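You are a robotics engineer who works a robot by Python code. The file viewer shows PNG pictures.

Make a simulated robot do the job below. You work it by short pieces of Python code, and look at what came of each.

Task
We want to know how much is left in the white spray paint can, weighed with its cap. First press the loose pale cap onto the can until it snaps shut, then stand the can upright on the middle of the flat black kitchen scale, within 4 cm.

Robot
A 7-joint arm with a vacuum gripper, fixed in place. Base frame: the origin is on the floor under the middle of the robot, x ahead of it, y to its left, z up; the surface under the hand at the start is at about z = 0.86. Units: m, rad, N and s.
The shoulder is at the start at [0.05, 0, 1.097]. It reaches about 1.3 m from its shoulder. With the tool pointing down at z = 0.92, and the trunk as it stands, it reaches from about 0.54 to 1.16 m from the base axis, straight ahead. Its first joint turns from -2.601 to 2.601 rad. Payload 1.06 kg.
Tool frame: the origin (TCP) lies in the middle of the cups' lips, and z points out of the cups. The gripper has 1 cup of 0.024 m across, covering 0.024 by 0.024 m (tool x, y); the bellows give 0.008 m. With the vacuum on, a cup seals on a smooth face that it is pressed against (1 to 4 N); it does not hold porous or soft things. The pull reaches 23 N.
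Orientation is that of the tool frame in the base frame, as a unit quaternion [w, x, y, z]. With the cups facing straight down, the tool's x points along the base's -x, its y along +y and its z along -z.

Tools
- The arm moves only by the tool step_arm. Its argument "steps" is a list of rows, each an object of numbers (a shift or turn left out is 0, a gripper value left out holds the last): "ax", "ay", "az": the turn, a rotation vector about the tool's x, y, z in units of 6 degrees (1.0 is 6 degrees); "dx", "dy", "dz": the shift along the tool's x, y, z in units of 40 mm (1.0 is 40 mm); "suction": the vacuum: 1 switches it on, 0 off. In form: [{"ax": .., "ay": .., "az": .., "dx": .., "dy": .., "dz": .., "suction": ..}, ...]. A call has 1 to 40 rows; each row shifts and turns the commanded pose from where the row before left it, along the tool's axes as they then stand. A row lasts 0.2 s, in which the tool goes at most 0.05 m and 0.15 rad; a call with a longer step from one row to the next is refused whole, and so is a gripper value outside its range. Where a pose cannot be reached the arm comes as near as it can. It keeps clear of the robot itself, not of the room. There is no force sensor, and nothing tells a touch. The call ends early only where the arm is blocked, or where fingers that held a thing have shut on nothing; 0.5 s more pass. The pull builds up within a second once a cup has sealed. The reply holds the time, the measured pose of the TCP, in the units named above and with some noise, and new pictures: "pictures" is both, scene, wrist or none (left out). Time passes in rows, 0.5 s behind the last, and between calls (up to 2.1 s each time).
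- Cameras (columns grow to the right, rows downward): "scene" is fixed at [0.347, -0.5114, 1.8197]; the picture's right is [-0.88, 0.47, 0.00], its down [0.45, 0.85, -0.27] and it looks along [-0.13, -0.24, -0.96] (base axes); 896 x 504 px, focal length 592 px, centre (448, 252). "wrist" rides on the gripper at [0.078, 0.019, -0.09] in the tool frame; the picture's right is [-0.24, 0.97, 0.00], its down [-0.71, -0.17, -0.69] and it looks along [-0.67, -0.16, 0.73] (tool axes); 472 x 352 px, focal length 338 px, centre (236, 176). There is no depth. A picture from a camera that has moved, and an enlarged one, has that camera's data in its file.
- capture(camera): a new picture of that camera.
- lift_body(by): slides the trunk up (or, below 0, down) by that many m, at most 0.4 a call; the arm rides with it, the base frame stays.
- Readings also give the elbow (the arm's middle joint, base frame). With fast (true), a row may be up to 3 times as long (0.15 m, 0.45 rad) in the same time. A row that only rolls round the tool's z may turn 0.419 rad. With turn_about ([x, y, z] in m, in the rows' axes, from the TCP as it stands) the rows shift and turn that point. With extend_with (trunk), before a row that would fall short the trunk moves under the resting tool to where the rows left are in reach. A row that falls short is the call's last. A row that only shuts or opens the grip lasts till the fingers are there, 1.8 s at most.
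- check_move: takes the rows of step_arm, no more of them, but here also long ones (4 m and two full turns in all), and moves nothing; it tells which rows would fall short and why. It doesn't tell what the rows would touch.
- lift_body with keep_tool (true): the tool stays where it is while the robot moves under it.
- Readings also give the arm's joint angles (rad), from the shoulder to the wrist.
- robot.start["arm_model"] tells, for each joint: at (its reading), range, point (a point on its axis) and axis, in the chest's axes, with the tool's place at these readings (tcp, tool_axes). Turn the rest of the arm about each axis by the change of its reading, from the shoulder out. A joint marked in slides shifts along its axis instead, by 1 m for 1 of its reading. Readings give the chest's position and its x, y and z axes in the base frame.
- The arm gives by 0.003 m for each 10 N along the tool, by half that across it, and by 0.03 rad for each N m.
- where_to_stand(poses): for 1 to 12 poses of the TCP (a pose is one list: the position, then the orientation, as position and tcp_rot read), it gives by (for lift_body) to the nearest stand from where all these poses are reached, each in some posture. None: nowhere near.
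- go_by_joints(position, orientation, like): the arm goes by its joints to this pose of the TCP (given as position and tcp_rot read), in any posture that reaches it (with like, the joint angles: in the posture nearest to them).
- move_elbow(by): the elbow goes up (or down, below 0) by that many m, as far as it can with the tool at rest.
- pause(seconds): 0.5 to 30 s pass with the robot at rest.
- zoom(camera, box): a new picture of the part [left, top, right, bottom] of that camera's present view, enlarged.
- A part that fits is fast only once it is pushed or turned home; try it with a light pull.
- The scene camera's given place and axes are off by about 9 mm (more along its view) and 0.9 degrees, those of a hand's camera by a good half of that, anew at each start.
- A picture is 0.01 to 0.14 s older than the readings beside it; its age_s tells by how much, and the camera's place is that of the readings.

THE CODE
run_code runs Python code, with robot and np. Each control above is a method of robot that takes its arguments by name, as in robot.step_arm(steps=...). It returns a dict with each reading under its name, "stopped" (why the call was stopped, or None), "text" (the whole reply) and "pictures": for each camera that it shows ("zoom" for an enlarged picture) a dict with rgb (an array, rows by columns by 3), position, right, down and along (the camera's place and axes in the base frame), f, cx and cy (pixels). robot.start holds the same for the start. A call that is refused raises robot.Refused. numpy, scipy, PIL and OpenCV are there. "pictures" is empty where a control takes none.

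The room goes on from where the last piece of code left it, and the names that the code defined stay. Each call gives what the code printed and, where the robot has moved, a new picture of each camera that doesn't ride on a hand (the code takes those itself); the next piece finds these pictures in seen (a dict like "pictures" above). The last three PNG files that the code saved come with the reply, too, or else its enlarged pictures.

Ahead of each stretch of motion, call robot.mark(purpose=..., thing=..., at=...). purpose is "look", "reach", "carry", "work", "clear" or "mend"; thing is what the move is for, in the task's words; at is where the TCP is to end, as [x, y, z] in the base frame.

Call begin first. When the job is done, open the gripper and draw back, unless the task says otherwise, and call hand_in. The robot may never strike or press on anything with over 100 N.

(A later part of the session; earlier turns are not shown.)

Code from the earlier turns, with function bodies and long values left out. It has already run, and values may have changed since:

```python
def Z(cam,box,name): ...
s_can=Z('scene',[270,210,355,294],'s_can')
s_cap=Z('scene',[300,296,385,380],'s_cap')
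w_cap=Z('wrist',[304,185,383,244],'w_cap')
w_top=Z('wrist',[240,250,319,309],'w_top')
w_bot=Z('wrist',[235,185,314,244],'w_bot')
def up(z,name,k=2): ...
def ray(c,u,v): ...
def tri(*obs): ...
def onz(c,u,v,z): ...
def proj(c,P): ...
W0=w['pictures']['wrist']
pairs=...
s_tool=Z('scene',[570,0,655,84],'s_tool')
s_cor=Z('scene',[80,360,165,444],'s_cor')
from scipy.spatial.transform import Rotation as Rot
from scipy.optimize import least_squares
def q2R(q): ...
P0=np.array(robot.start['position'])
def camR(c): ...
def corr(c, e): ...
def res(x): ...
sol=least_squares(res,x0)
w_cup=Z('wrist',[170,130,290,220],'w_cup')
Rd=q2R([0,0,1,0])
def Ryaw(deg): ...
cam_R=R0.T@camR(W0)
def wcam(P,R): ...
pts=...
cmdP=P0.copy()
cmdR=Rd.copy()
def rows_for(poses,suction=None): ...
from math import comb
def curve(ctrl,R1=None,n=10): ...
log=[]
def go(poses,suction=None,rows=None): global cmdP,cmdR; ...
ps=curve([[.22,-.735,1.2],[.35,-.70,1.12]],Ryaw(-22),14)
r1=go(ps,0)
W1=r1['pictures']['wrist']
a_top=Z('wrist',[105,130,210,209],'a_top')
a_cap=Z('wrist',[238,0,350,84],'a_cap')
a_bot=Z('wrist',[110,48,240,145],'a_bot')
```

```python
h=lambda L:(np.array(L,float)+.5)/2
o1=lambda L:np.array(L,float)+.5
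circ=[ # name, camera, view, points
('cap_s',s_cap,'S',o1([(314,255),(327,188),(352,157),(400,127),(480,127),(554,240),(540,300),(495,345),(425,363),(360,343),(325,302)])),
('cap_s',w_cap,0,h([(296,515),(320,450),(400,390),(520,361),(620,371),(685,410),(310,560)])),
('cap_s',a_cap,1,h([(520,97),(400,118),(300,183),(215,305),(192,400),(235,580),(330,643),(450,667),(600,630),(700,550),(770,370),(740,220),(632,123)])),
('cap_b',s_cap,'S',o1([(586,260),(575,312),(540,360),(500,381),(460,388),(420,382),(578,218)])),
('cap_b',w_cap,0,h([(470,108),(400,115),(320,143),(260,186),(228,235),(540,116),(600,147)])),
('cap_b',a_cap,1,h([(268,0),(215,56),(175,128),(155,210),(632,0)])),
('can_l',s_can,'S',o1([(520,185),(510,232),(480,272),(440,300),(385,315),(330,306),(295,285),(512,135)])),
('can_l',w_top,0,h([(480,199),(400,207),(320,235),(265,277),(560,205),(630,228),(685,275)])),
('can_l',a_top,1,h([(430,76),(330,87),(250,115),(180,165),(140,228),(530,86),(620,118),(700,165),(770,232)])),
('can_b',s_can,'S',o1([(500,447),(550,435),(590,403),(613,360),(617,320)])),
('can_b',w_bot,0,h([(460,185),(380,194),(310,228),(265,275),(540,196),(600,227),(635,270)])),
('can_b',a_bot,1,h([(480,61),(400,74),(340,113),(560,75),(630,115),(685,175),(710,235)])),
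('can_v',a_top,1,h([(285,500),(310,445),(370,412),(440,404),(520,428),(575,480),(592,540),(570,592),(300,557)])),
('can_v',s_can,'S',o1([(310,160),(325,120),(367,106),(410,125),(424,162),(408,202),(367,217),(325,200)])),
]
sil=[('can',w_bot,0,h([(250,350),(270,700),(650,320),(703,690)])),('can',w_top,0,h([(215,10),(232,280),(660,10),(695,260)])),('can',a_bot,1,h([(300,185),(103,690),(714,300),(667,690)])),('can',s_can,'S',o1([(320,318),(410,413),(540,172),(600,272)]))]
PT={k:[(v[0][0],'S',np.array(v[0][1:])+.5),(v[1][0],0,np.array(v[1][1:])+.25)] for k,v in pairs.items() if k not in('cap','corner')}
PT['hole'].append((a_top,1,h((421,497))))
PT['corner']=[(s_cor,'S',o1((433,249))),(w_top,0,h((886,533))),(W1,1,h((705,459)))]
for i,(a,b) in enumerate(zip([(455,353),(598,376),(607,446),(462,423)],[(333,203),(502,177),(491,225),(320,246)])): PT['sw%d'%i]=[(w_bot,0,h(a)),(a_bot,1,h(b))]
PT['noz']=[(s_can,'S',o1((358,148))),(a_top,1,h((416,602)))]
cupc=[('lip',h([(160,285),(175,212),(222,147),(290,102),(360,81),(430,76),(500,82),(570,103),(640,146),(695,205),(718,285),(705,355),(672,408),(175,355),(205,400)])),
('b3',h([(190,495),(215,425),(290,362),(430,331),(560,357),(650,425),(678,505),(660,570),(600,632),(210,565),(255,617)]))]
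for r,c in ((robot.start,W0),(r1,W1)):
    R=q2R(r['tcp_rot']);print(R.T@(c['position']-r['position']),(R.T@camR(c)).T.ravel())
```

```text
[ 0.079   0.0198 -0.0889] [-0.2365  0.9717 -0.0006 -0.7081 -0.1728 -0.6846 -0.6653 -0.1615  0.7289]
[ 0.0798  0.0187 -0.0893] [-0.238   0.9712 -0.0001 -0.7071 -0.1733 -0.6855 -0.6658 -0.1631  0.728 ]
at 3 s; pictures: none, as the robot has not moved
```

```python
cam_t=np.array([.0783,.0192,-.0897]);U,_,Vt=np.linalg.svd(cam_R);cam_R=U@Vt
def toolcam(z):
    d=dict(z);d['position']=cam_t;d['right'],d['down'],d['along']=cam_R.T;return d
def rays(c,uv):
    uv=np.atleast_2d(uv);d=c['along']+np.outer((uv[:,0]-c['cx'])/c['f'],c['right'])+np.outer((uv[:,1]-c['cy'])/c['f'],c['down']);return d
def circ_res(c,uv,xy,r,z):
    def g(uv):
        d=rays(c,uv);p=c['position']+d*((z-c['position'][2])/d[:,2])[:,None];return np.linalg.norm(p[:,:2]-xy,axis=1)-r
    g0=g(uv);return g0/np.hypot(g(uv+[1,0])-g0,g(uv+[0,1])-g0)
def sil_res(c,uv,xy,r):
    def g(uv):
        d=rays(c,uv)[:,:2];d/=np.linalg.norm(d,axis=1)[:,None];q=xy-c['position'][:2];return np.abs(d[:,0]*q[1]-d[:,1]*q[0])-r
    g0=g(uv);return g0/np.hypot(g(uv+[1,0])-g0,g(uv+[0,1])-g0)
par={'es':sol.x[:6],'ew':sol.x[6:12],'v0':np.zeros(6),'v1':np.zeros(6),'cap':[.426,-.6815],'can':[.408,-.81],'cap_s':[.031,.90],'cap_b':[.033,.85],'can_r':[.033],'can_l':[1.0],'can_b':[.853],'can_v':[.013,1.02],'lip':[.012,-.0003],'b3':[.01,-.012]}
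def solve(verbose=True):
    global par
    for k,o in PT.items():
        if 'p_'+k not in par: par['p_'+k]=tri(*[(c,*uv) for c,_,uv in o])[0]
    ks=list(par);n=[len(par[k]) for k in ks];ix=np.r_[0,np.cumsum(n)]
    def un(x): return {k:x[ix[i]:ix[i+1]] for i,k in enumerate(ks)}
    def f(x,det=False):
        p=un(x);out=[]
        C=lambda c,v: corr(c,p['es']) if v=='S' else corr(c,p['ew']+p['v%s'%v])
        out.append(('es',p['es']/[.006,.006,.009,.009,.009,.009]));out.append(('ew',p['ew']/[.003,.003,.005,.005,.005,.005]))
        for k in ks:
            if k[0]=='v': out.append((k,p[k]/[.0006,.0006,.0006,.0012,.0012,.0012]))
        for nme,c,v,uv in circ:
            r,z=(p['can_r'][0],p[nme][0]) if len(p[nme])==1 else p[nme]
            out.append((nme+str(v),circ_res(C(c,v),uv,p[nme[:3]],r,z)/1.0))
        for nme,c,v,uv in sil: out.append(('sil'+str(v),sil_res(C(c,v),uv,p['can'],p['can_r'][0])))
        for k,o in PT.items():
            for c,v,uv in o: out.append((k+str(v),(proj(C(c,v),p['p_'+k])-uv)/(2 if k in('hole','noz','T') else 1.)))
        tc=corr(toolcam(w_cup),p['ew'])
        for k,uv in cupc: out.append((k,circ_res(tc,uv,np.zeros(2),*p[k])))
        out.append(('lipprior',(p['lip']-[.012,-.0003])/[.0002,.0005]))
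        out.append(('tcpS',(proj(C(s_tool,'S'),P0)-[420,305])/5))
        return out if det else np.concatenate([o[1] for o in out])
    s=least_squares(f,np.concatenate([par[k] for k in ks]),x_scale=.001,loss='soft_l1',f_scale=2)
    par=un(s.x);sd=un(np.sqrt(np.diag(np.linalg.inv(s.jac.T@s.jac))))
    print('cost',s.cost,len(s.fun))
    for k in ks: print(k,par[k],'+-',np.round(sd[k]*1000,1))
    if verbose: print({k:round(float(np.abs(v).max()),1) for k,v in f(s.x,True) if np.abs(v).max()>1.5})
solve()
```

```text
cost 100.64185473466162 236
es [ 0.0065  0.0063  0.0045  0.0033  0.0134 -0.0021] +- [1.6 1.4 1.8 1.5 1.5 2.3]
ew [ 0.0031 -0.0003  0.0037 -0.0058  0.0016  0.0009] +- [0.2 0.4 1.3 1.8 2.  2. ]
v0 [-0.0003  0.0004 -0.0004 -0.0007 -0.0012  0.0006] +- [0.6 0.6 0.6 1.1 1.2 1. ]
v1 [-0.0001 -0.0002  0.0002 -0.0003  0.0007 -0.0009] +- [0.6 0.6 0.6 1.1 1.1 1. ]
cap [ 0.4211 -0.6822] +- [1.2 1. ]
can [ 0.4029 -0.8112] +- [1. 1.]
cap_s [0.0308 0.9092] +- [0.1 1.6]
cap_b [0.0325 0.8593] +- [0.1 1.7]
can_r [0.032] +- [0.1]
can_l [1.0047] +- [1.4]
can_b [0.863] +- [1.7]
can_v [0.0133 1.025 ] +- [0.1 1.3]
lip [ 0.0123 -0.0005] +- [0.1 0.5]
b3 [ 0.0099 -0.0133] +- [0.1 0.5]
p_d1 [ 0.1038 -0.7832  0.8785] +- [0.8 0.8 1.7]
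p_d2 [ 0.0805 -0.7779  0.8776] +- [0.8 0.8 1.7]
p_d3 [ 0.0942 -0.7192  0.8775] +- [0.8 0.7 1.6]
p_d4 [ 0.1176 -0.7245  0.8779] +- [0.8 0.7 1.6]
p_T [ 0.0869 -0.8044  0.8805] +- [1.  1.1 2.4]
p_H [ 0.2751 -0.7709  0.8774] +- [0.9 0.9 1.8]
p_hole [ 0.3964 -0.8053  1.0312] +- [1.1 1.1 1.4]
p_corner [ 0.77   -0.7595  0.8595] +- [2.2 1.8 2.4]
p_sw0 [ 0.3707 -0.8075  0.8981] +- [1.1 1.  1.6]
p_sw1 [ 0.3816 -0.7869  0.8977] +- [1.1 1.  1.6]
p_sw2 [ 0.3818 -0.7869  0.9109] +- [1.1 1.  1.6]
p_sw3 [ 0.3708 -0.8071  0.9111] +- [1.  1.  1.6]
p_noz [ 0.4025 -0.8111  1.0351] +- [1.1 1.2 1.6]
{'cap_sS': 2.1, 'cap_s1': 4.8, 'can_lS': 2.3, 'can_l0': 2.3, 'can_l1': 2.9, 'can_b1': 1.8, 'can_v1': 3.1, 'can_vS': 4.1, 'sil0': 1.9, 'silS': 1.8, 'lip': 1.9, 'b3': 2.0, 'lipprior': 1.7}
at 3 s; pictures: none, as the robot has not moved
```

```python
robot.mark(purpose='reach',thing='loose pale cap',at=[.4211,-.6822,.908])
r2=go(curve([[.41,-.685,1.07],[.4211,-.6822,1.0],[.4211,-.6822,.932]],None,10),0)
W2=r2['pictures']['wrist'];up(W2,'W2')
b_cap=Z('wrist',[105,20,345,199],'b_cap');up(b_cap,'b_cap')
b_can=Z('wrist',[0,100,200,249],'b_can');up(b_can,'b_can')
```

```text
time_s: 5.8
position: [0.4196, -0.6815, 0.9327]
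tcp_rot: [-0.002, 0.192, 0.981, -0.001]
joint angles: [1.072, 1.607, 0.145, 0.152, -0.003, -1.609, -0.684]
elbow: [0.3744, -0.5935, 1.1222]
joints allow a turn about the tool's z of: [3.665, -2.269]
trunk travel left (down, up): [-0.592, 0.118]
chest position: [0.0002, 0.0005, 1.0963]
chest axes: [[1.0, 0.0, 0.0], [0.0, 1.0, 0.0001], [0.0, -0.0001, 1.0]]
stopped None cmd [ 0.4211 -0.6822  0.932 ] err mm [-1.5  0.7  0.7] rot err [-0.0012  0.0043 -0.0026]
b_cap (352, 472, 3) {'position': array([ 0.3566, -0.635 ,  1.0222]), 'right': array([ 0.5861,  0.8102, -0.002 ]), 'down': array([ 0.592 , -0.4265,  0.6839]), 'along': array([ 0.5532, -0.402 , -0.7296]), 'f': 664.4, 'cx': 257.6, 'cy': 306.8, 'age_s': 0.044}
b_can (352, 472, 3) {'position': array([ 0.3566, -0.635 ,  1.0222]), 'right': array([ 0.5861,  0.8102, -0.002 ]), 'down': array([ 0.592 , -0.4265,  0.6839]), 'along': array([ 0.5532, -0.402 , -0.7296]), 'f': 797.4, 'cx': 557.0, 'cy': 179.5, 'age_s': 0.044}
at 6 s; pictures: scene, W2.png, b_cap.png, b_can.png
```

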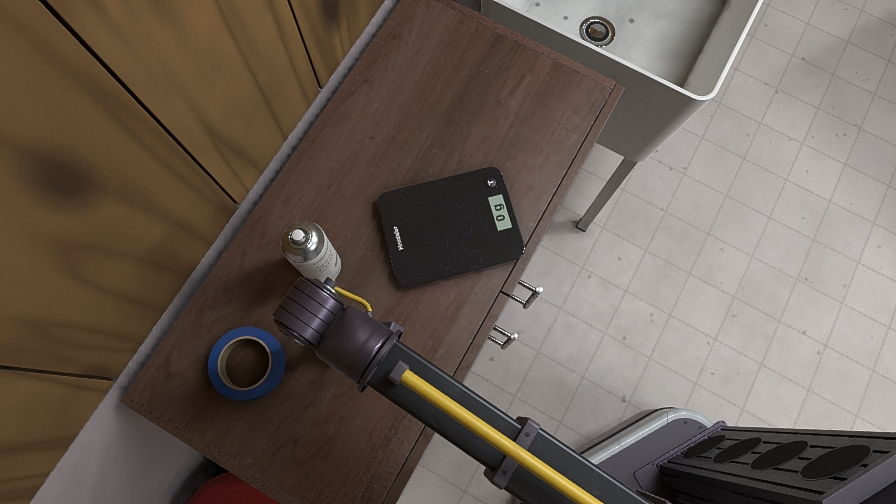

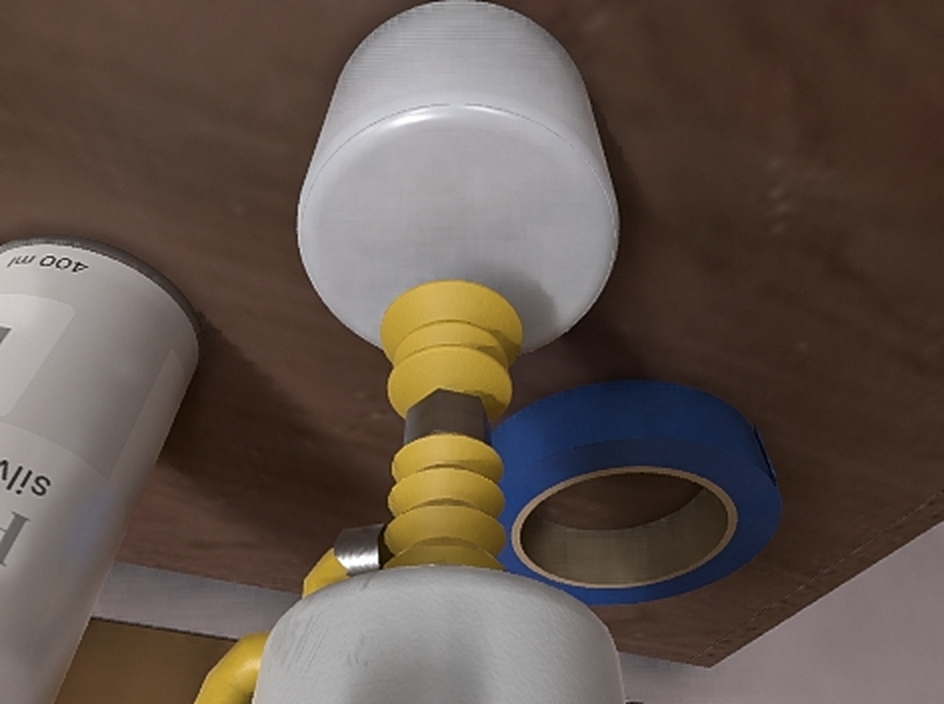

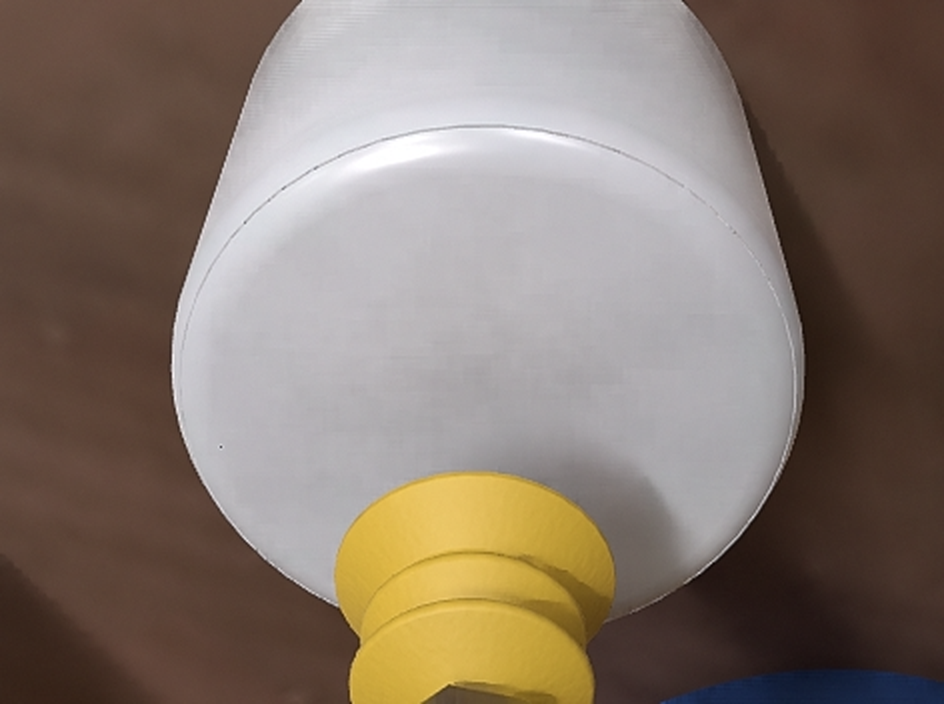

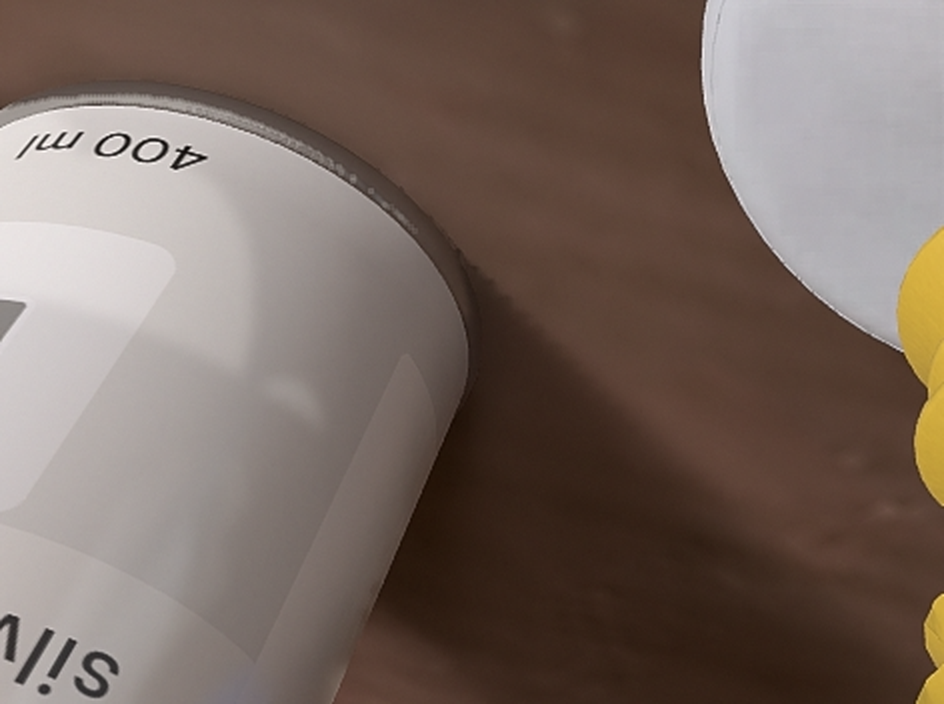

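```python
par['v2']=np.zeros(6)
circ+=[('cap_s',b_cap,2,h([(480,125),(400,134),(315,168),(245,223),(195,305),(181,380),(590,141),(683,185),(735,232),(780,310),(795,400),(770,478),(700,572),(260,553)])),
('cap_b',W2,2,h([(400,12),(365,43),(430,2),(490,3),(530,19),(565,50)])),
('can_b',b_can,2,h([(30,114),(100,105),(200,117),(300,155),(390,215),(450,285),(468,350)]))]
sil+=[('can',b_can,2,h([(440,458),(335,697)])),('can',W2,2,h([(58,695)]))]
PT['corner'].append((W2,2,h((711,666))));PT['sw1'].append((b_can,2,h((27,302))))
solve()
```

```text
cost 112.04766652152637 276
es [ 0.0064  0.0067  0.0031  0.0032  0.013  -0.002 ] +- [1.5 1.4 1.5 1.5 1.4 1.9]
ew [ 0.0031 -0.0003  0.0037 -0.0057  0.0016  0.0012] +- [0.2 0.4 1.3 1.6 1.7 1.8]
v0 [-0.0003  0.0003 -0.0005 -0.0008 -0.0014  0.0002] +- [0.6 0.6 0.6 1.  1.1 0.9]
v1 [ 0.0003 -0.      0.0005 -0.0005  0.0009 -0.0011] +- [0.5 0.4 0.5 1.  1.1 1. ]
cap [ 0.422  -0.6822] +- [0.9 0.8]
can [ 0.4038 -0.8114] +- [0.8 0.8]
cap_s [0.0308 0.9083] +- [0.1 1.3]
cap_b [0.0326 0.8584] +- [0.1 1.3]
can_r [0.0321] +- [0.1]
can_l [1.0042] +- [1.2]
can_b [0.8624] +- [1.3]
can_v [0.0134 1.0245] +- [0.1 1.1]
lip [ 0.0123 -0.0005] +- [0.1 0.5]
b3 [ 0.0099 -0.0133] +- [0.1 0.5]
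p_d1 [ 0.104  -0.7833  0.8778] +- [0.7 0.7 1.5]
p_d2 [ 0.0807 -0.778   0.8769] +- [0.8 0.7 1.5]
p_d3 [ 0.0945 -0.7192  0.8767] +- [0.8 0.7 1.4]
p_d4 [ 0.1179 -0.7245  0.8771] +- [0.8 0.7 1.4]
p_T [ 0.0871 -0.8045  0.8797] +- [1.  1.1 2.3]
p_H [ 0.2757 -0.771   0.8766] +- [0.8 0.8 1.5]
p_hole [ 0.3971 -0.8054  1.0307] +- [0.9 0.9 1.2]
p_corner [ 0.7718 -0.7596  0.8585] +- [1.7 1.4 1.9]
p_sw0 [ 0.3715 -0.8077  0.8974] +- [0.9 0.8 1.4]
p_sw1 [ 0.3822 -0.787   0.8971] +- [0.8 0.8 1.3]
p_sw2 [ 0.3826 -0.787   0.9102] +- [0.9 0.8 1.3]
p_sw3 [ 0.3716 -0.8073  0.9104] +- [0.9 0.8 1.3]
p_noz [ 0.4033 -0.8113  1.0346] +- [0.9 1.  1.4]
v2 [-0.0003 -0.0002 -0.0002  0.0003 -0.      0.0007] +- [0.5 0.5 0.5 1.1 1.1 1. ]
{'cap_sS': 2.4, 'cap_s1': 5.2, 'can_lS': 2.4, 'can_l0': 2.3, 'can_l1': 3.1, 'can_b1': 1.8, 'can_v1': 3.2, 'can_vS': 4.1, 'cap_s2': 2.2, 'cap_b2': 1.6, 'can_b2': 1.6, 'sil0': 1.8, 'silS': 1.8, 'sil2': 2.1, 'lip': 1.9, 'b3': 2.0, 'lipprior': 1.7}
at 6 s; pictures: none, as the robot has not moved
```

```python
def toolpose(c,v):
    cw=corr(c,par['ew']+par['v%s'%v]);ct=corr(toolcam(c),par['ew'])
    R=camR(cw)@camR(ct).T;return cw['position']-R@ct['position'],R
print(toolpose(W2,2)[0],cmdP,toolpose(W1,1)[0],log[0][0])
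tgt=np.array([.4218,-.6822,.906])
robot.mark(purpose='reach',thing='loose pale cap',at=tgt.tolist())
ps=curve([tgt],None,5);rows=rows_for(ps,0)
for r in rows[-2:]: r['suction']=1
r3=go(ps,rows=rows)
W3=r3['pictures']['wrist'];up(W3,'W3')
```

```text
[ 0.4212 -0.6826  0.9325] [ 0.4211 -0.6822  0.932 ] [ 0.351  -0.7001  1.1197] [ 0.35 -0.7   1.12]
time_s: 7.0
position: [0.4213, -0.6809, 0.9116]
tcp_rot: [-0.001, 0.192, 0.981, -0.001]
joint angles: [1.07, 1.58, 0.145, 0.152, -0.003, -1.58, -0.682]
elbow: [0.3751, -0.5941, 1.101]
joints allow a turn about the tool's z of: [3.665, -2.269]
trunk travel left (down, up): [-0.592, 0.118]
chest position: [-0.0001, 0.0001, 1.0965]
chest axes: [[1.0, 0.0, 0.0004], [0.0, 1.0, -0.0006], [-0.0004, 0.0006, 1.0]]
stopped None cmd [ 0.4218 -0.6822  0.906 ] err mm [-0.5  1.3  5.6] rot err [-0.0016  0.0023 -0.0026]
at 7 s; pictures: scene, W3.png
```

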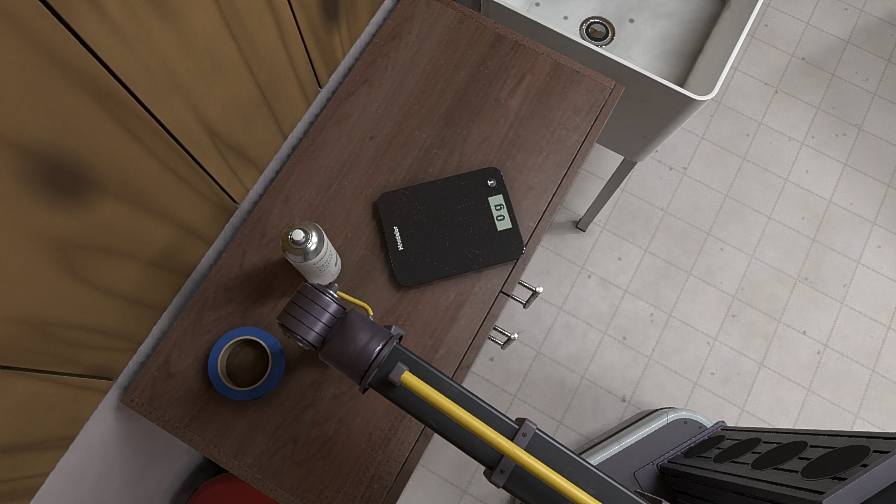

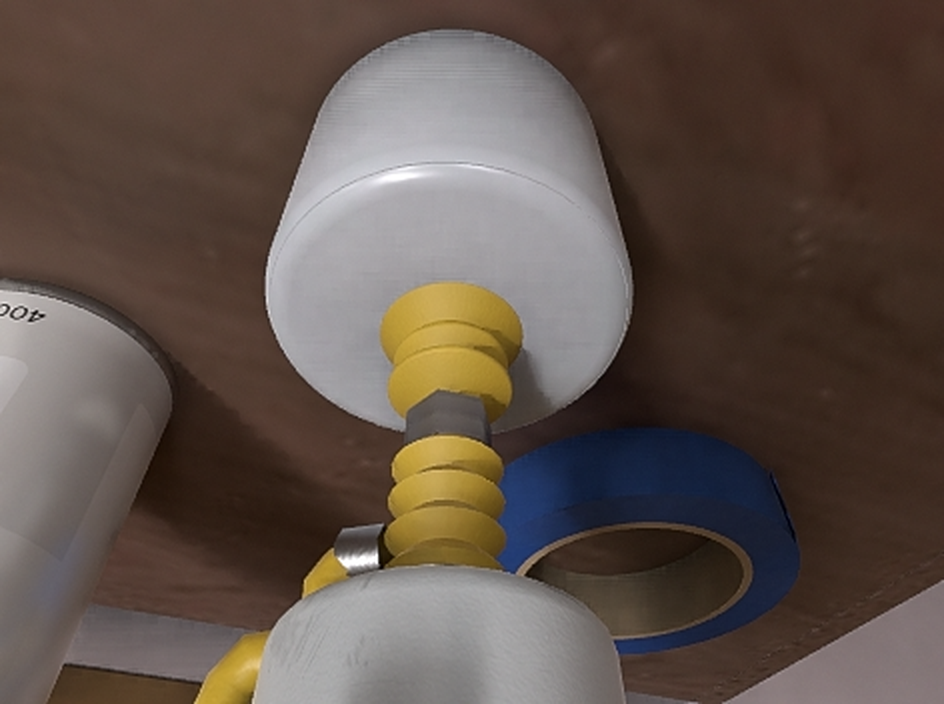

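```python
c_cap=Z('wrist',[115,65,335,229],'c_cap');up(c_cap,'c_cap')
c_cup=Z('wrist',[170,130,290,220],'c_cup');up(c_cup,'c_cup')
par['v3']=np.zeros(6);print(toolpose(W3,3),toolpose(c_cap,3)[0])
```

```text
c_cap (352, 472, 3) {'position': array([ 0.357 , -0.6339,  1.0006]), 'right': array([ 0.5849,  0.8111, -0.0034]), 'down': array([ 0.5932, -0.4249,  0.6838]), 'along': array([ 0.5531, -0.4019, -0.7297]), 'f': 724.9, 'cx': 259.6, 'cy': 238.2, 'age_s': 0.048}
c_cup (352, 472, 3) {'position': array([ 0.357 , -0.6339,  1.0006]), 'right': array([ 0.5849,  0.8111, -0.0034]), 'down': array([ 0.5932, -0.4249,  0.6838]), 'along': array([ 0.5531, -0.4019, -0.7297]), 'f': 1321.5, 'cx': 259.5, 'cy': 179.9, 'age_s': 0.048}
(array([ 0.422 , -0.6814,  0.9108]), array([[-0.9264,  0.3765, -0.0033],
       [ 0.3765,  0.9264, -0.0026],
       [ 0.0021, -0.0036, -1.    ]])) [ 0.422  -0.6814  0.9108]
at 7 s; pictures: c_cap.png, c_cup.png
```

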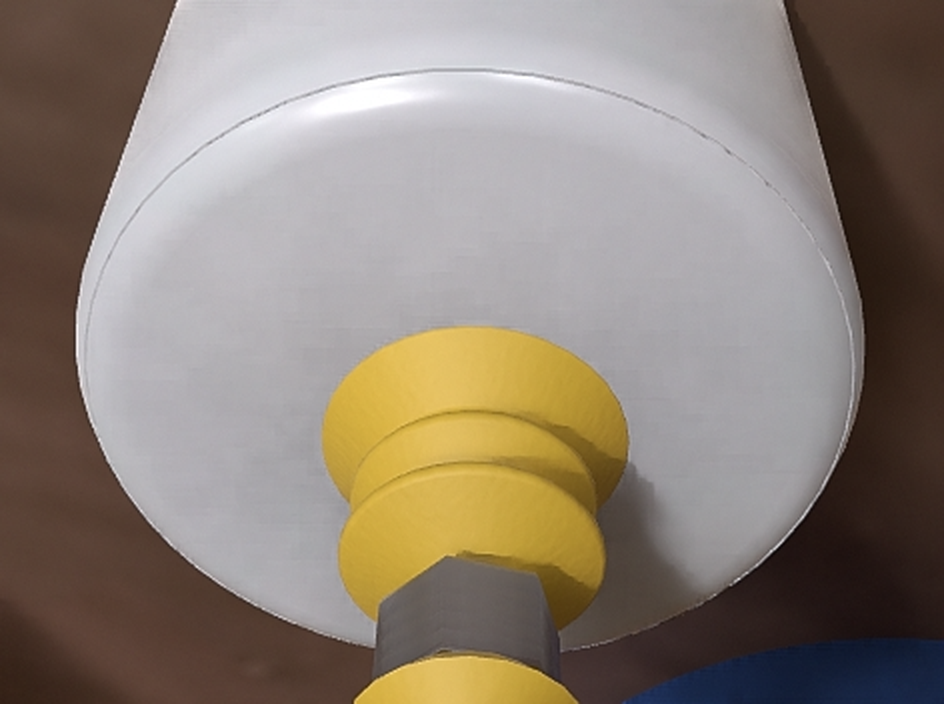

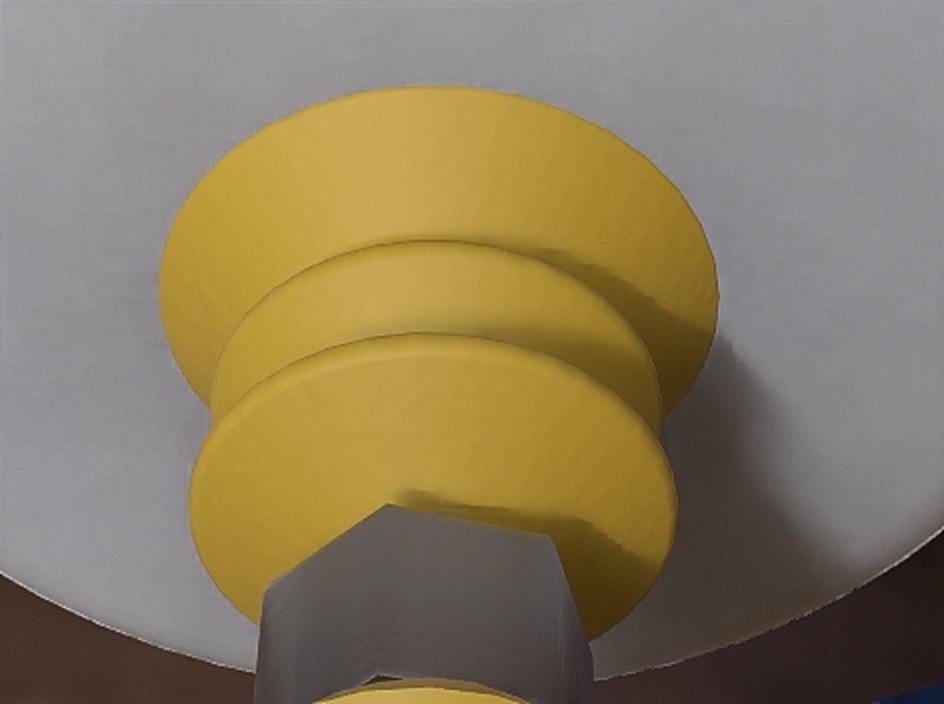

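```python
seam3=h([(465,69),(380,76),(285,102),(185,163),(115,245),(87,340),(560,77),(660,112),(730,152),(770,185),(830,265),(853,370),(825,475),(738,580),(590,646),(180,552),(300,626)])
circ+=[('cap_s',c_cap,3,seam3),('cap_b',W3,3,h([(455,29),(400,40),(355,68),(510,39),(555,68)])),('can_b',W3,3,h([(10,288),(60,300),(110,322),(150,355),(170,390)]))]
solve()
def cap_in_tool(z,uv):
    tc=corr(toolcam(z),par['ew'])
    s=least_squares(lambda x:circ_res(tc,uv,x[:2],par['cap_s'][0],x[2]),[0,0,.002],x_scale=.001);return s.x,np.abs(s.fun).max()
print('cap in tool',cap_in_tool(c_cap,seam3))
robot.mark(purpose='carry',thing='loose pale cap',at=[.4038,-.8114,1.06])
r4=go(curve([[.4218,-.6822,1.0],[.4218,-.6822,1.08],[.4185,-.705,1.10]],None,10),1)
W4=r4['pictures']['wrist'];up(W4,'W4')
d_cap=Z('wrist',[115,65,335,229],'d_cap');up(d_cap,'d_cap')
d_top=Z('wrist',[30,105,180,217],'d_top');up(d_top,'d_top')
```

```text
cost 117.70957375476856 309
es [ 0.0067  0.0066  0.0034  0.0031  0.013  -0.0027] +- [1.4 1.4 1.4 1.5 1.4 1.8]
ew [ 0.003  -0.0003  0.0037 -0.0051  0.0023  0.0008] +- [0.2 0.4 1.3 1.5 1.6 1.7]
v0 [-0.0003  0.0004 -0.0005 -0.001  -0.0015  0.0001] +- [0.6 0.6 0.6 1.  1.1 0.9]
v1 [ 0.0003 -0.0001  0.0004 -0.0005  0.0008 -0.0011] +- [0.4 0.4 0.4 1.  1.  0.9]
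cap [ 0.4218 -0.6818] +- [0.8 0.7]
can [ 0.4036 -0.8111] +- [0.7 0.8]
cap_s [0.0308 0.9084] +- [0.1 1.2]
cap_b [0.0326 0.8584] +- [0.1 1.2]
can_r [0.0321] +- [0.1]
can_l [1.0042] +- [1.1]
can_b [0.8624] +- [1.2]
can_v [0.0133 1.0245] +- [0.1 1.1]
lip [ 0.0123 -0.0005] +- [0.1 0.5]
b3 [ 0.0099 -0.0133] +- [0.1 0.5]
p_d1 [ 0.104  -0.7832  0.8779] +- [0.7 0.7 1.4]
p_d2 [ 0.0807 -0.7779  0.877 ] +- [0.7 0.7 1.4]
p_d3 [ 0.0944 -0.719   0.8769] +- [0.8 0.7 1.4]
p_d4 [ 0.1178 -0.7244  0.8772] +- [0.8 0.7 1.4]
p_T [ 0.0871 -0.8044  0.8798] +- [1.  1.1 2.3]
p_H [ 0.2755 -0.7707  0.8767] +- [0.8 0.8 1.5]
p_hole [ 0.397  -0.8051  1.0308] +- [0.8 0.8 1.2]
p_corner [ 0.7715 -0.759   0.8584] +- [1.6 1.3 1.7]
p_sw0 [ 0.3713 -0.8073  0.8975] +- [0.8 0.8 1.3]
p_sw1 [ 0.382  -0.7866  0.8971] +- [0.8 0.8 1.2]
p_sw2 [ 0.3824 -0.7867  0.9103] +- [0.8 0.8 1.3]
p_sw3 [ 0.3715 -0.807   0.9105] +- [0.8 0.8 1.3]
p_noz [ 0.4032 -0.811   1.0346] +- [0.9 1.  1.4]
v2 [-0.0002 -0.0004 -0.0005  0.0003 -0.0001  0.0006] +- [0.4 0.4 0.4 1.1 1.  1. ]
v3 [-0.0002  0.0003  0.0004  0.0002  0.0003  0.    ] +- [0.4 0.4 0.5 1.1 1.1 1.1]
{'cap_sS': 2.4, 'cap_s1': 5.2, 'can_lS': 2.4, 'can_l0': 2.4, 'can_l1': 3.2, 'can_b1': 1.8, 'can_v1': 3.1, 'can_vS': 4.1, 'cap_s2': 2.2, 'cap_b2': 1.5, 'can_b2': 1.6, 'cap_s3': 1.6, 'sil0': 1.8, 'silS': 1.8, 'sil2': 2.1, 'lip': 1.9, 'b3': 1.9, 'lipprior': 1.7}
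cap in tool (array([ 0.0005, -0.0003,  0.0023]), np.float64(1.331170817319048))
time_s: 9.4
position: [0.4177, -0.7054, 1.1004]
tcp_rot: [-0.001, 0.192, 0.981, -0.001]
joint angles: [1.089, 1.813, 0.166, 0.173, -0.003, -1.813, -0.702]
elbow: [0.3723, -0.617, 1.2663]
joints allow a turn about the tool's z of: [3.665, -2.269]
trunk travel left (down, up): [-0.592, 0.118]
chest position: [0.0006, -0.0002, 1.096]
chest axes: [[1.0, 0.0, 0.0], [0.0, 1.0, 0.0], [0.0, 0.0, 1.0]]
stopped None cmd [ 0.4185 -0.705   1.1   ] err mm [-0.8 -0.4  0.4] rot err [-0.0016  0.0023 -0.0026]
d_cap (352, 472, 3) {'position': array([ 0.353 , -0.6584,  1.1892]), 'right': array([ 0.5846,  0.8113, -0.0024]), 'down': array([ 0.5939, -0.426 ,  0.6826]), 'along': array([ 0.5528, -0.4005, -0.7308]), 'f': 724.9, 'cx': 259.6, 'cy': 238.2, 'age_s': 0.023}
d_top (352, 472, 3) {'position': array([ 0.353 , -0.6584,  1.1892]), 'right': array([ 0.5846,  0.8113, -0.0024]), 'down': array([ 0.5939, -0.426 ,  0.6826]), 'along': array([ 0.5528, -0.4005, -0.7308]), 'f': 1061.9, 'cx': 647.7, 'cy': 223.1, 'age_s': 0.023}
at 9 s; pictures: scene, W4.png, d_cap.png, d_top.png
```

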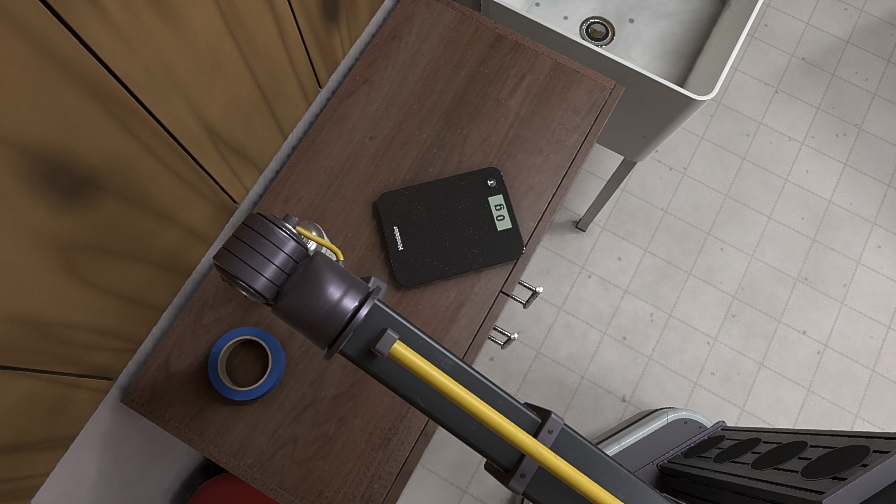

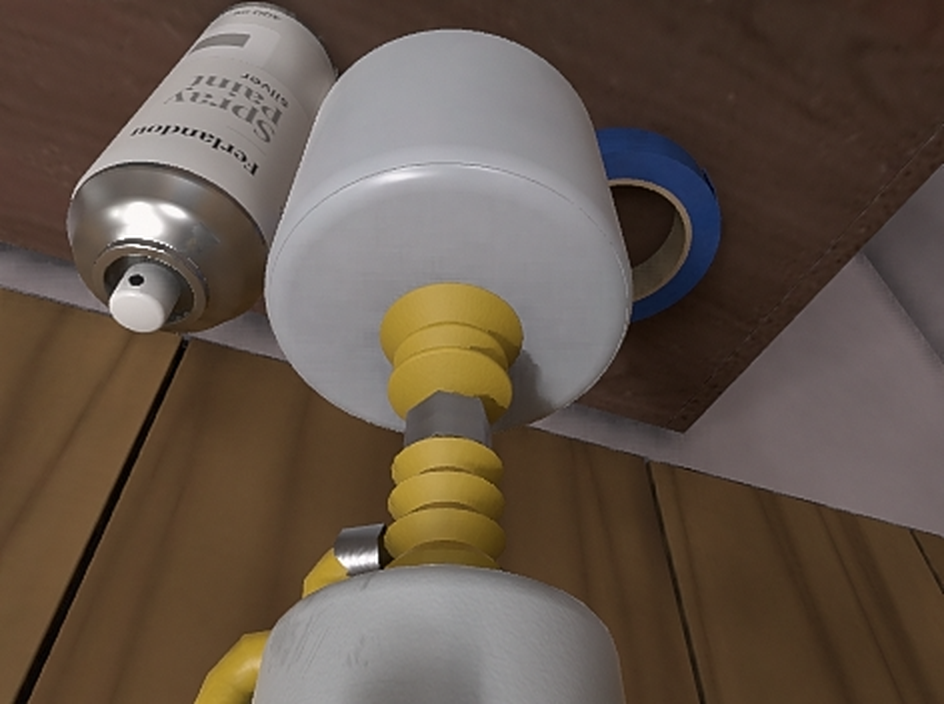

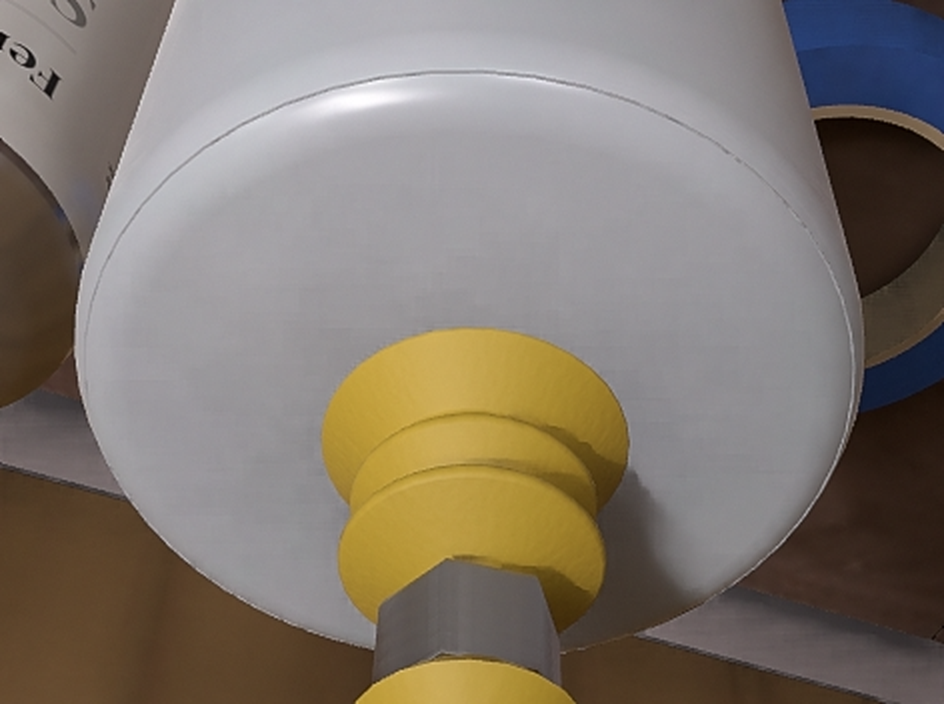

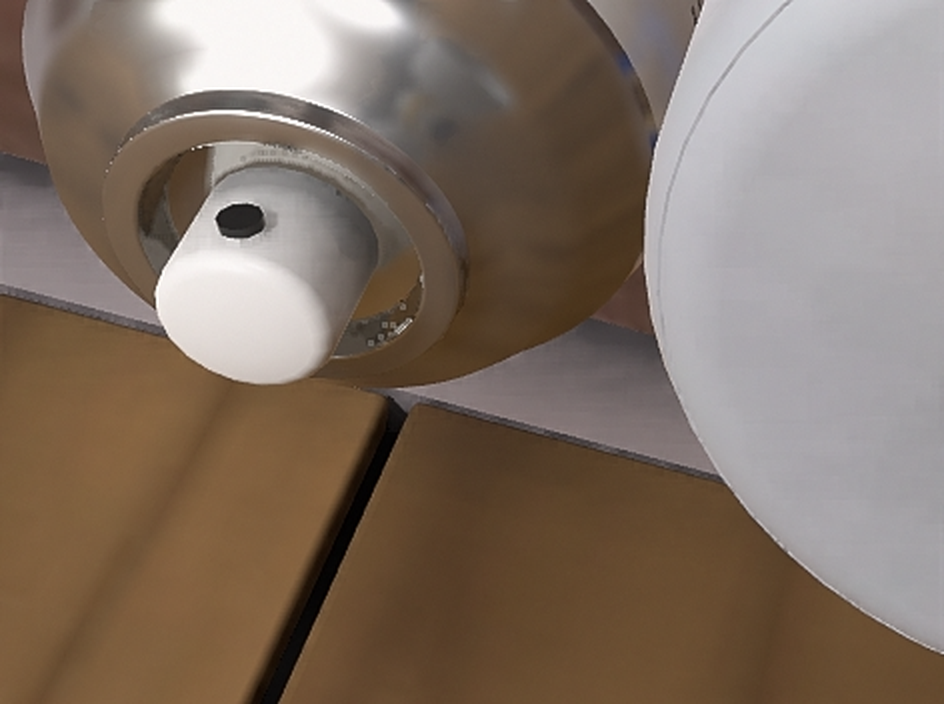

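```python
d_sh=Z('wrist',[20,72,156,173],'d_sh');up(d_sh,'d_sh')
```

```text
d_sh (352, 472, 3) {'position': array([ 0.353 , -0.6584,  1.1892]), 'right': array([ 0.5846,  0.8113, -0.0024]), 'down': array([ 0.5939, -0.426 ,  0.6826]), 'along': array([ 0.5528, -0.4005, -0.7308]), 'f': 1172.7, 'cx': 749.6, 'cy': 361.7, 'age_s': 0.023}
at 9 s; pictures: d_sh.png
```

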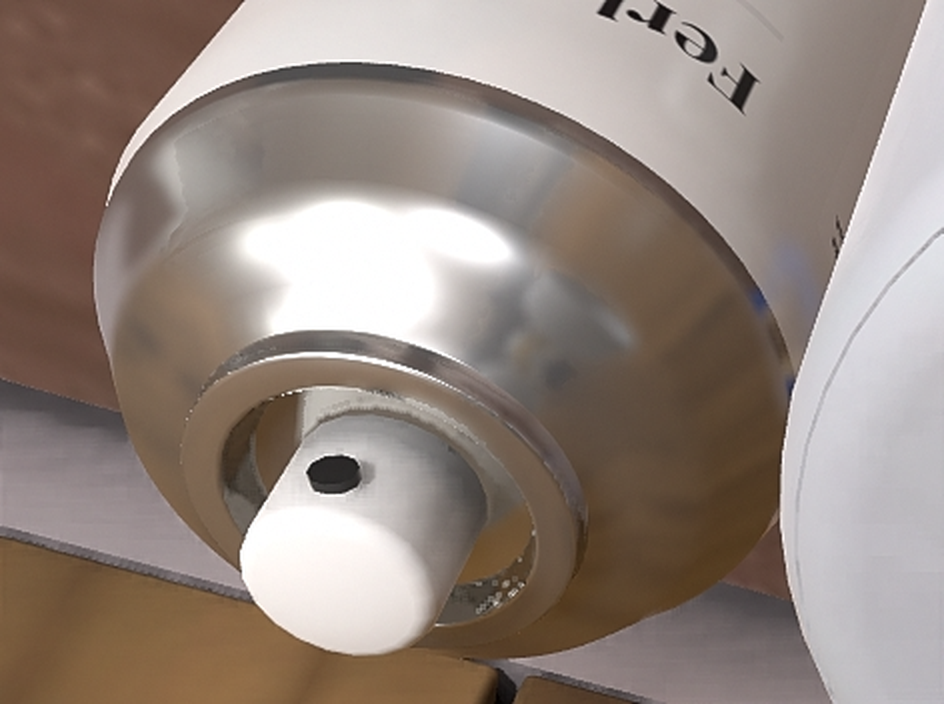

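```python
par['v4']=np.zeros(6)
circ+=[('can_l',d_sh,4,h([(335,61),(260,70),(190,100),(135,155),(108,205),(420,68),(520,97),(610,143),(690,207),(750,277),(788,350)])),
('can_v',d_sh,4,h([(221,475),(238,425),(280,394),(340,386),(420,402),(485,443),(528,505),(535,560),(510,605),(460,625)]))]
sil+=[('can',d_sh,4,h([(243,2),(150,115)]))]
PT['corner'].append((W4,4,h((684,432))));PT['hole'].append((d_sh,4,h((333,472))));PT['noz'].append((d_sh,4,h((336,580))))
solve()
seam4=h([(465,71),(380,77),(285,103),(185,164),(115,246),(86,340),(560,78),(660,113),(730,153),(770,187),(830,267),(852,370),(825,475),(738,582),(590,648),(180,555),(300,628)])
ct,e=cap_in_tool(d_cap,seam4);print(ct,e)
tc=corr(toolcam(W4),par['ew'])
s=least_squares(lambda x:circ_res(tc,h([(455,29),(400,39),(355,66),(510,39),(555,68)]),x[:2],par['cap_b'][0],ct[2]+.05),[0,0],x_scale=.001);print('rim',s.x)
for i,c in ((1,W1),(2,W2),(3,W3),(4,W4)):
    P,R=toolpose(c,i);print(i,(P-log[i-1][0])*1000,R[:,2])
print('offset world',cmdR@ct)
```

```text
cost 145.72101545862208 344
es [ 0.0068  0.0064  0.0037  0.0029  0.0129 -0.0026] +- [1.4 1.4 1.3 1.5 1.4 1.7]
ew [ 0.0031 -0.0003  0.0038 -0.0053  0.0019  0.0011] +- [0.2 0.4 1.3 1.4 1.5 1.7]
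v0 [-0.0003  0.0003 -0.0004 -0.0007 -0.0014  0.    ] +- [0.6 0.6 0.6 1.  1.1 0.9]
v1 [ 0.0002 -0.0003  0.0004 -0.0004  0.0008 -0.0012] +- [0.4 0.4 0.4 1.  1.  0.9]
cap [ 0.4216 -0.6819] +- [0.8 0.7]
can [ 0.4034 -0.8111] +- [0.7 0.7]
cap_s [0.0308 0.9083] +- [0.1 1.2]
cap_b [0.0326 0.8583] +- [0.1 1.2]
can_r [0.032] +- [0.1]
can_l [1.0041] +- [1.1]
can_b [0.8623] +- [1.2]
can_v [0.0133 1.0245] +- [0.1 1.1]
lip [ 0.0123 -0.0005] +- [0.1 0.5]
b3 [ 0.0099 -0.0133] +- [0.1 0.5]
p_d1 [ 0.1039 -0.7832  0.8778] +- [0.7 0.7 1.4]
p_d2 [ 0.0806 -0.7779  0.8769] +- [0.7 0.7 1.4]
p_d3 [ 0.0943 -0.7191  0.8768] +- [0.8 0.7 1.4]
p_d4 [ 0.1178 -0.7244  0.8772] +- [0.7 0.7 1.4]
p_T [ 0.087  -0.8044  0.8798] +- [1.  1.  2.2]
p_H [ 0.2754 -0.7708  0.8767] +- [0.8 0.8 1.5]
p_hole [ 0.3968 -0.8052  1.0307] +- [0.8 0.8 1.2]
p_corner [ 0.7714 -0.7592  0.8582] +- [1.5 1.2 1.7]
p_sw0 [ 0.3712 -0.8074  0.8974] +- [0.8 0.8 1.3]
p_sw1 [ 0.3819 -0.7867  0.8971] +- [0.7 0.7 1.2]
p_sw2 [ 0.3822 -0.7868  0.9102] +- [0.8 0.7 1.3]
p_sw3 [ 0.3713 -0.807   0.9104] +- [0.8 0.7 1.2]
p_noz [ 0.4029 -0.811   1.0346] +- [0.8 1.  1.3]
v2 [-0.0004 -0.0005 -0.0005  0.0004 -0.0001  0.0007] +- [0.4 0.4 0.4 1.1 1.  1. ]
v3 [-0.0003  0.0002  0.0004  0.0003  0.0002  0.    ] +- [0.4 0.4 0.4 1.1 1.1 1.1]
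v4 [ 0.0004  0.0003 -0.0002 -0.0006 -0.      0.0002] +- [0.4 0.4 0.5 1.1 1.1 1.2]
{'cap_sS': 2.4, 'cap_s1': 5.2, 'can_lS': 2.3, 'can_l0': 2.3, 'can_l1': 2.9, 'can_b1': 1.9, 'can_v1': 3.2, 'can_vS': 4.3, 'cap_s2': 2.2, 'cap_b2': 1.5, 'can_b2': 1.7, 'cap_s3': 1.6, 'can_l4': 4.8, 'can_v4': 1.6, 'sil0': 1.9, 'silS': 2.1, 'sil2': 2.2, 'sil4': 3.0, 'lip': 1.9, 'b3': 1.9, 'lipprior': 1.7}
[ 0.0005 -0.0003  0.0021] 1.6409145144152617
rim [0.0004 0.0002]
1 [ 0.7808 -0.041  -0.4407] [-0.0015 -0.0032 -1.    ]
2 [-0.2719 -0.1915  0.4293] [-0.0025 -0.001  -1.    ]
3 [0.3871 0.3245 4.5889] [-0.0034 -0.0022 -1.    ]
4 [-0.1993 -0.5201 -0.2873] [-0.0035 -0.001  -1.    ]
offset world [-0.0006 -0.0001 -0.0021]
at 9 s; pictures: none, as the robot has not moved
```

```python
T=np.array([.4040,-.8109])
ps=curve([[.411,-.76,1.115],[*T,1.118],[*T,1.112],[*T,1.10],[*T,1.067]],None,12)
for P,_ in ps: print(np.round(np.linalg.norm(P[:2]-T)*1000,1),np.round((P[2]-.052-1.0346)*1000,1))
assert all(np.linalg.norm(P[:2]-T)<.008 or P[2]-.052>1.043 for P,_ in ps)
robot.mark(purpose='carry',thing='loose pale cap',at=[*map(float,T),1.067])
r5=go(ps,1)
W5=r5['pictures']['wrist'];up(W5,'W5')
e_rim=Z('wrist',[150,0,310,119],'e_rim');up(e_rim,'e_rim')
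```

```text
104.5 14.0
97.5 15.8
86.2 18.4
71.4 21.4
54.1 24.1
35.4 25.9
16.7 25.4
2.5 16.5
0.1 1.7
0.0 -9.9
0.0 -17.1
0.0 -19.6
time_s: 12.2
position: [0.4045, -0.8098, 1.0668]
tcp_rot: [-0.001, 0.192, 0.981, -0.001]
joint angles: [1.159, 1.754, 0.206, 0.213, -0.003, -1.754, -0.771]
elbow: [0.3646, -0.72, 1.2446]
joints allow a turn about the tool's z of: [3.665, -2.094]
trunk travel left (down, up): [-0.592, 0.118]
chest position: [0.0006, -0.0002, 1.096]
chest axes: [[1.0, 0.0, 0.0], [0.0, 1.0, 0.0], [0.0, 0.0, 1.0]]
stopped None cmd [ 0.404  -0.8109  1.067 ] err mm [ 0.5  1.1 -0.2] rot err [-0.0016  0.0023 -0.0026]
e_rim (352, 472, 3) {'position': array([ 0.3398, -0.7632,  1.1572]), 'right': array([ 0.5854,  0.8107, -0.0038]), 'down': array([ 0.5928, -0.4247,  0.6843]), 'along': array([ 0.5531, -0.4029, -0.7292]), 'f': 996.8, 'cx': 253.7, 'cy': 519.2, 'age_s': 0.049}
at 12 s; pictures: scene, W5.png, e_rim.png
```

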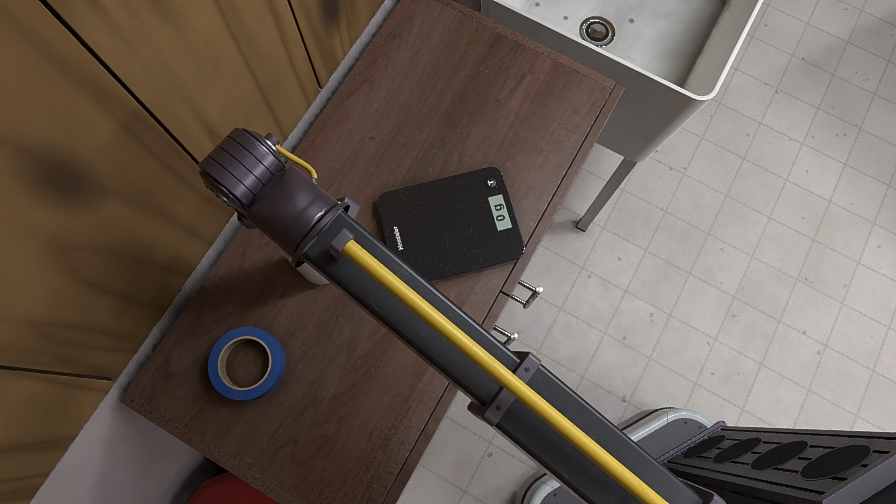

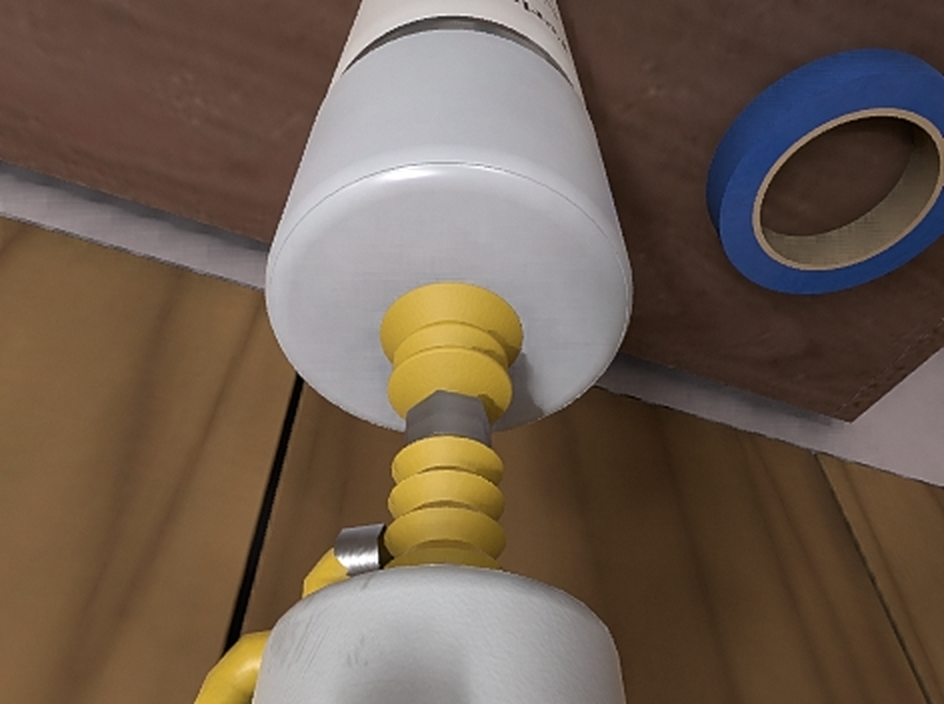

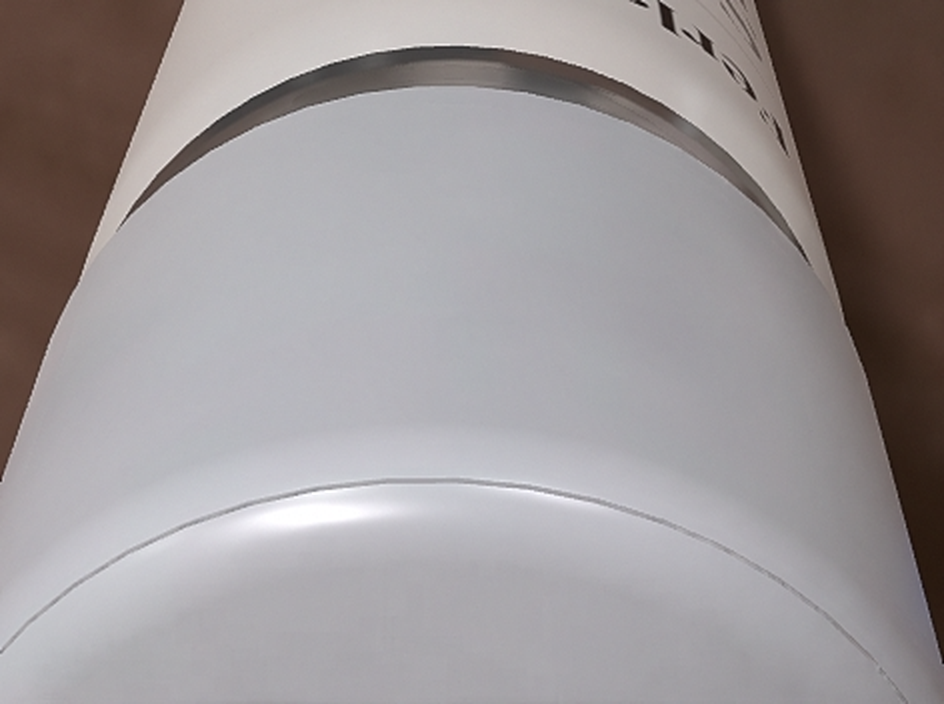

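```python
tc=corr(toolcam(e_rim),par['ew'])
lab=h([(450,45),(370,52),(290,79),(215,122),(160,173),(122,222),(540,53),(620,81),(700,129),(765,193),(805,252)])
rim=h([(450,86),(370,93),(290,116),(215,150),(160,189),(540,94),(620,120),(700,163),(765,215)])
sl=h([(185,2),(85,270),(756,2),(840,305)])
a=least_squares(lambda x:np.r_[circ_res(tc,lab,x[:2],par['can_r'][0],x[2]),sil_res(tc,sl,x[:2],par['can_r'][0]),(x[2]-.063)/.0007],[0,0,.063],x_scale=.001)
b=least_squares(lambda x:circ_res(tc,rim,x[:2],par['cap_b'][0],.0521),[0,0],x_scale=.001)
print(a.x,np.abs(a.fun).max(),b.x,np.abs(b.fun).max(),cmdR[:2,:2]@(a.x[:2]-b.x))
```

```text
[ 0.0004 -0.0001  0.0625] 3.7123498142817057 [ 0.0006 -0.0002] 1.02776345389003 [0.0002 0.    ]
at 12 s; pictures: none, as the robot has not moved
```

```python
T=np.array([.4042,-.8109])
robot.mark(purpose='work',thing='press the loose pale cap onto the can',at=[*map(float,T),1.055])
r6=go(curve([[*T,1.054]],None,5),1)
W6=r6['pictures']['wrist'];up(W6,'W6')
f_rim=Z('wrist',[150,0,310,119],'f_rim');up(f_rim,'f_rim')
par['vx']=np.zeros(6);print(toolpose(W5,'x')[0],toolpose(W6,'x')[0])
```

```text
time_s: 13.5
position: [0.4036, -0.8101, 1.0586]
tcp_rot: [0.0, 0.192, 0.981, -0.002]
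joint angles: [1.159, 1.744, 0.206, 0.213, -0.003, -1.742, -0.771]
elbow: [0.3611, -0.7195, 1.233]
joints allow a turn about the tool's z of: [3.665, -2.094]
trunk travel left (down, up): [-0.592, 0.118]
chest position: [0.0002, 0.0006, 1.097]
chest axes: [[1.0, 0.0, 0.0003], [0.0, 1.0, -0.0006], [-0.0003, 0.0006, 1.0]]
stopped None cmd [ 0.4042 -0.8109  1.054 ] err mm [-0.6  0.8  4.6] rot err [-0.0039  0.0008 -0.0026]
f_rim (352, 472, 3) {'position': array([ 0.3392, -0.764 ,  1.1491]), 'right': array([ 0.5863,  0.8101, -0.0023]), 'down': array([ 0.5905, -0.4253,  0.6859]), 'along': array([ 0.5547, -0.4034, -0.7277]), 'f': 996.8, 'cx': 253.7, 'cy': 519.2, 'age_s': 0.037}
[ 0.4048 -0.8108  1.0675] [ 0.4044 -0.8117  1.0595]
at 14 s; pictures: scene, W6.png, f_rim.png
```

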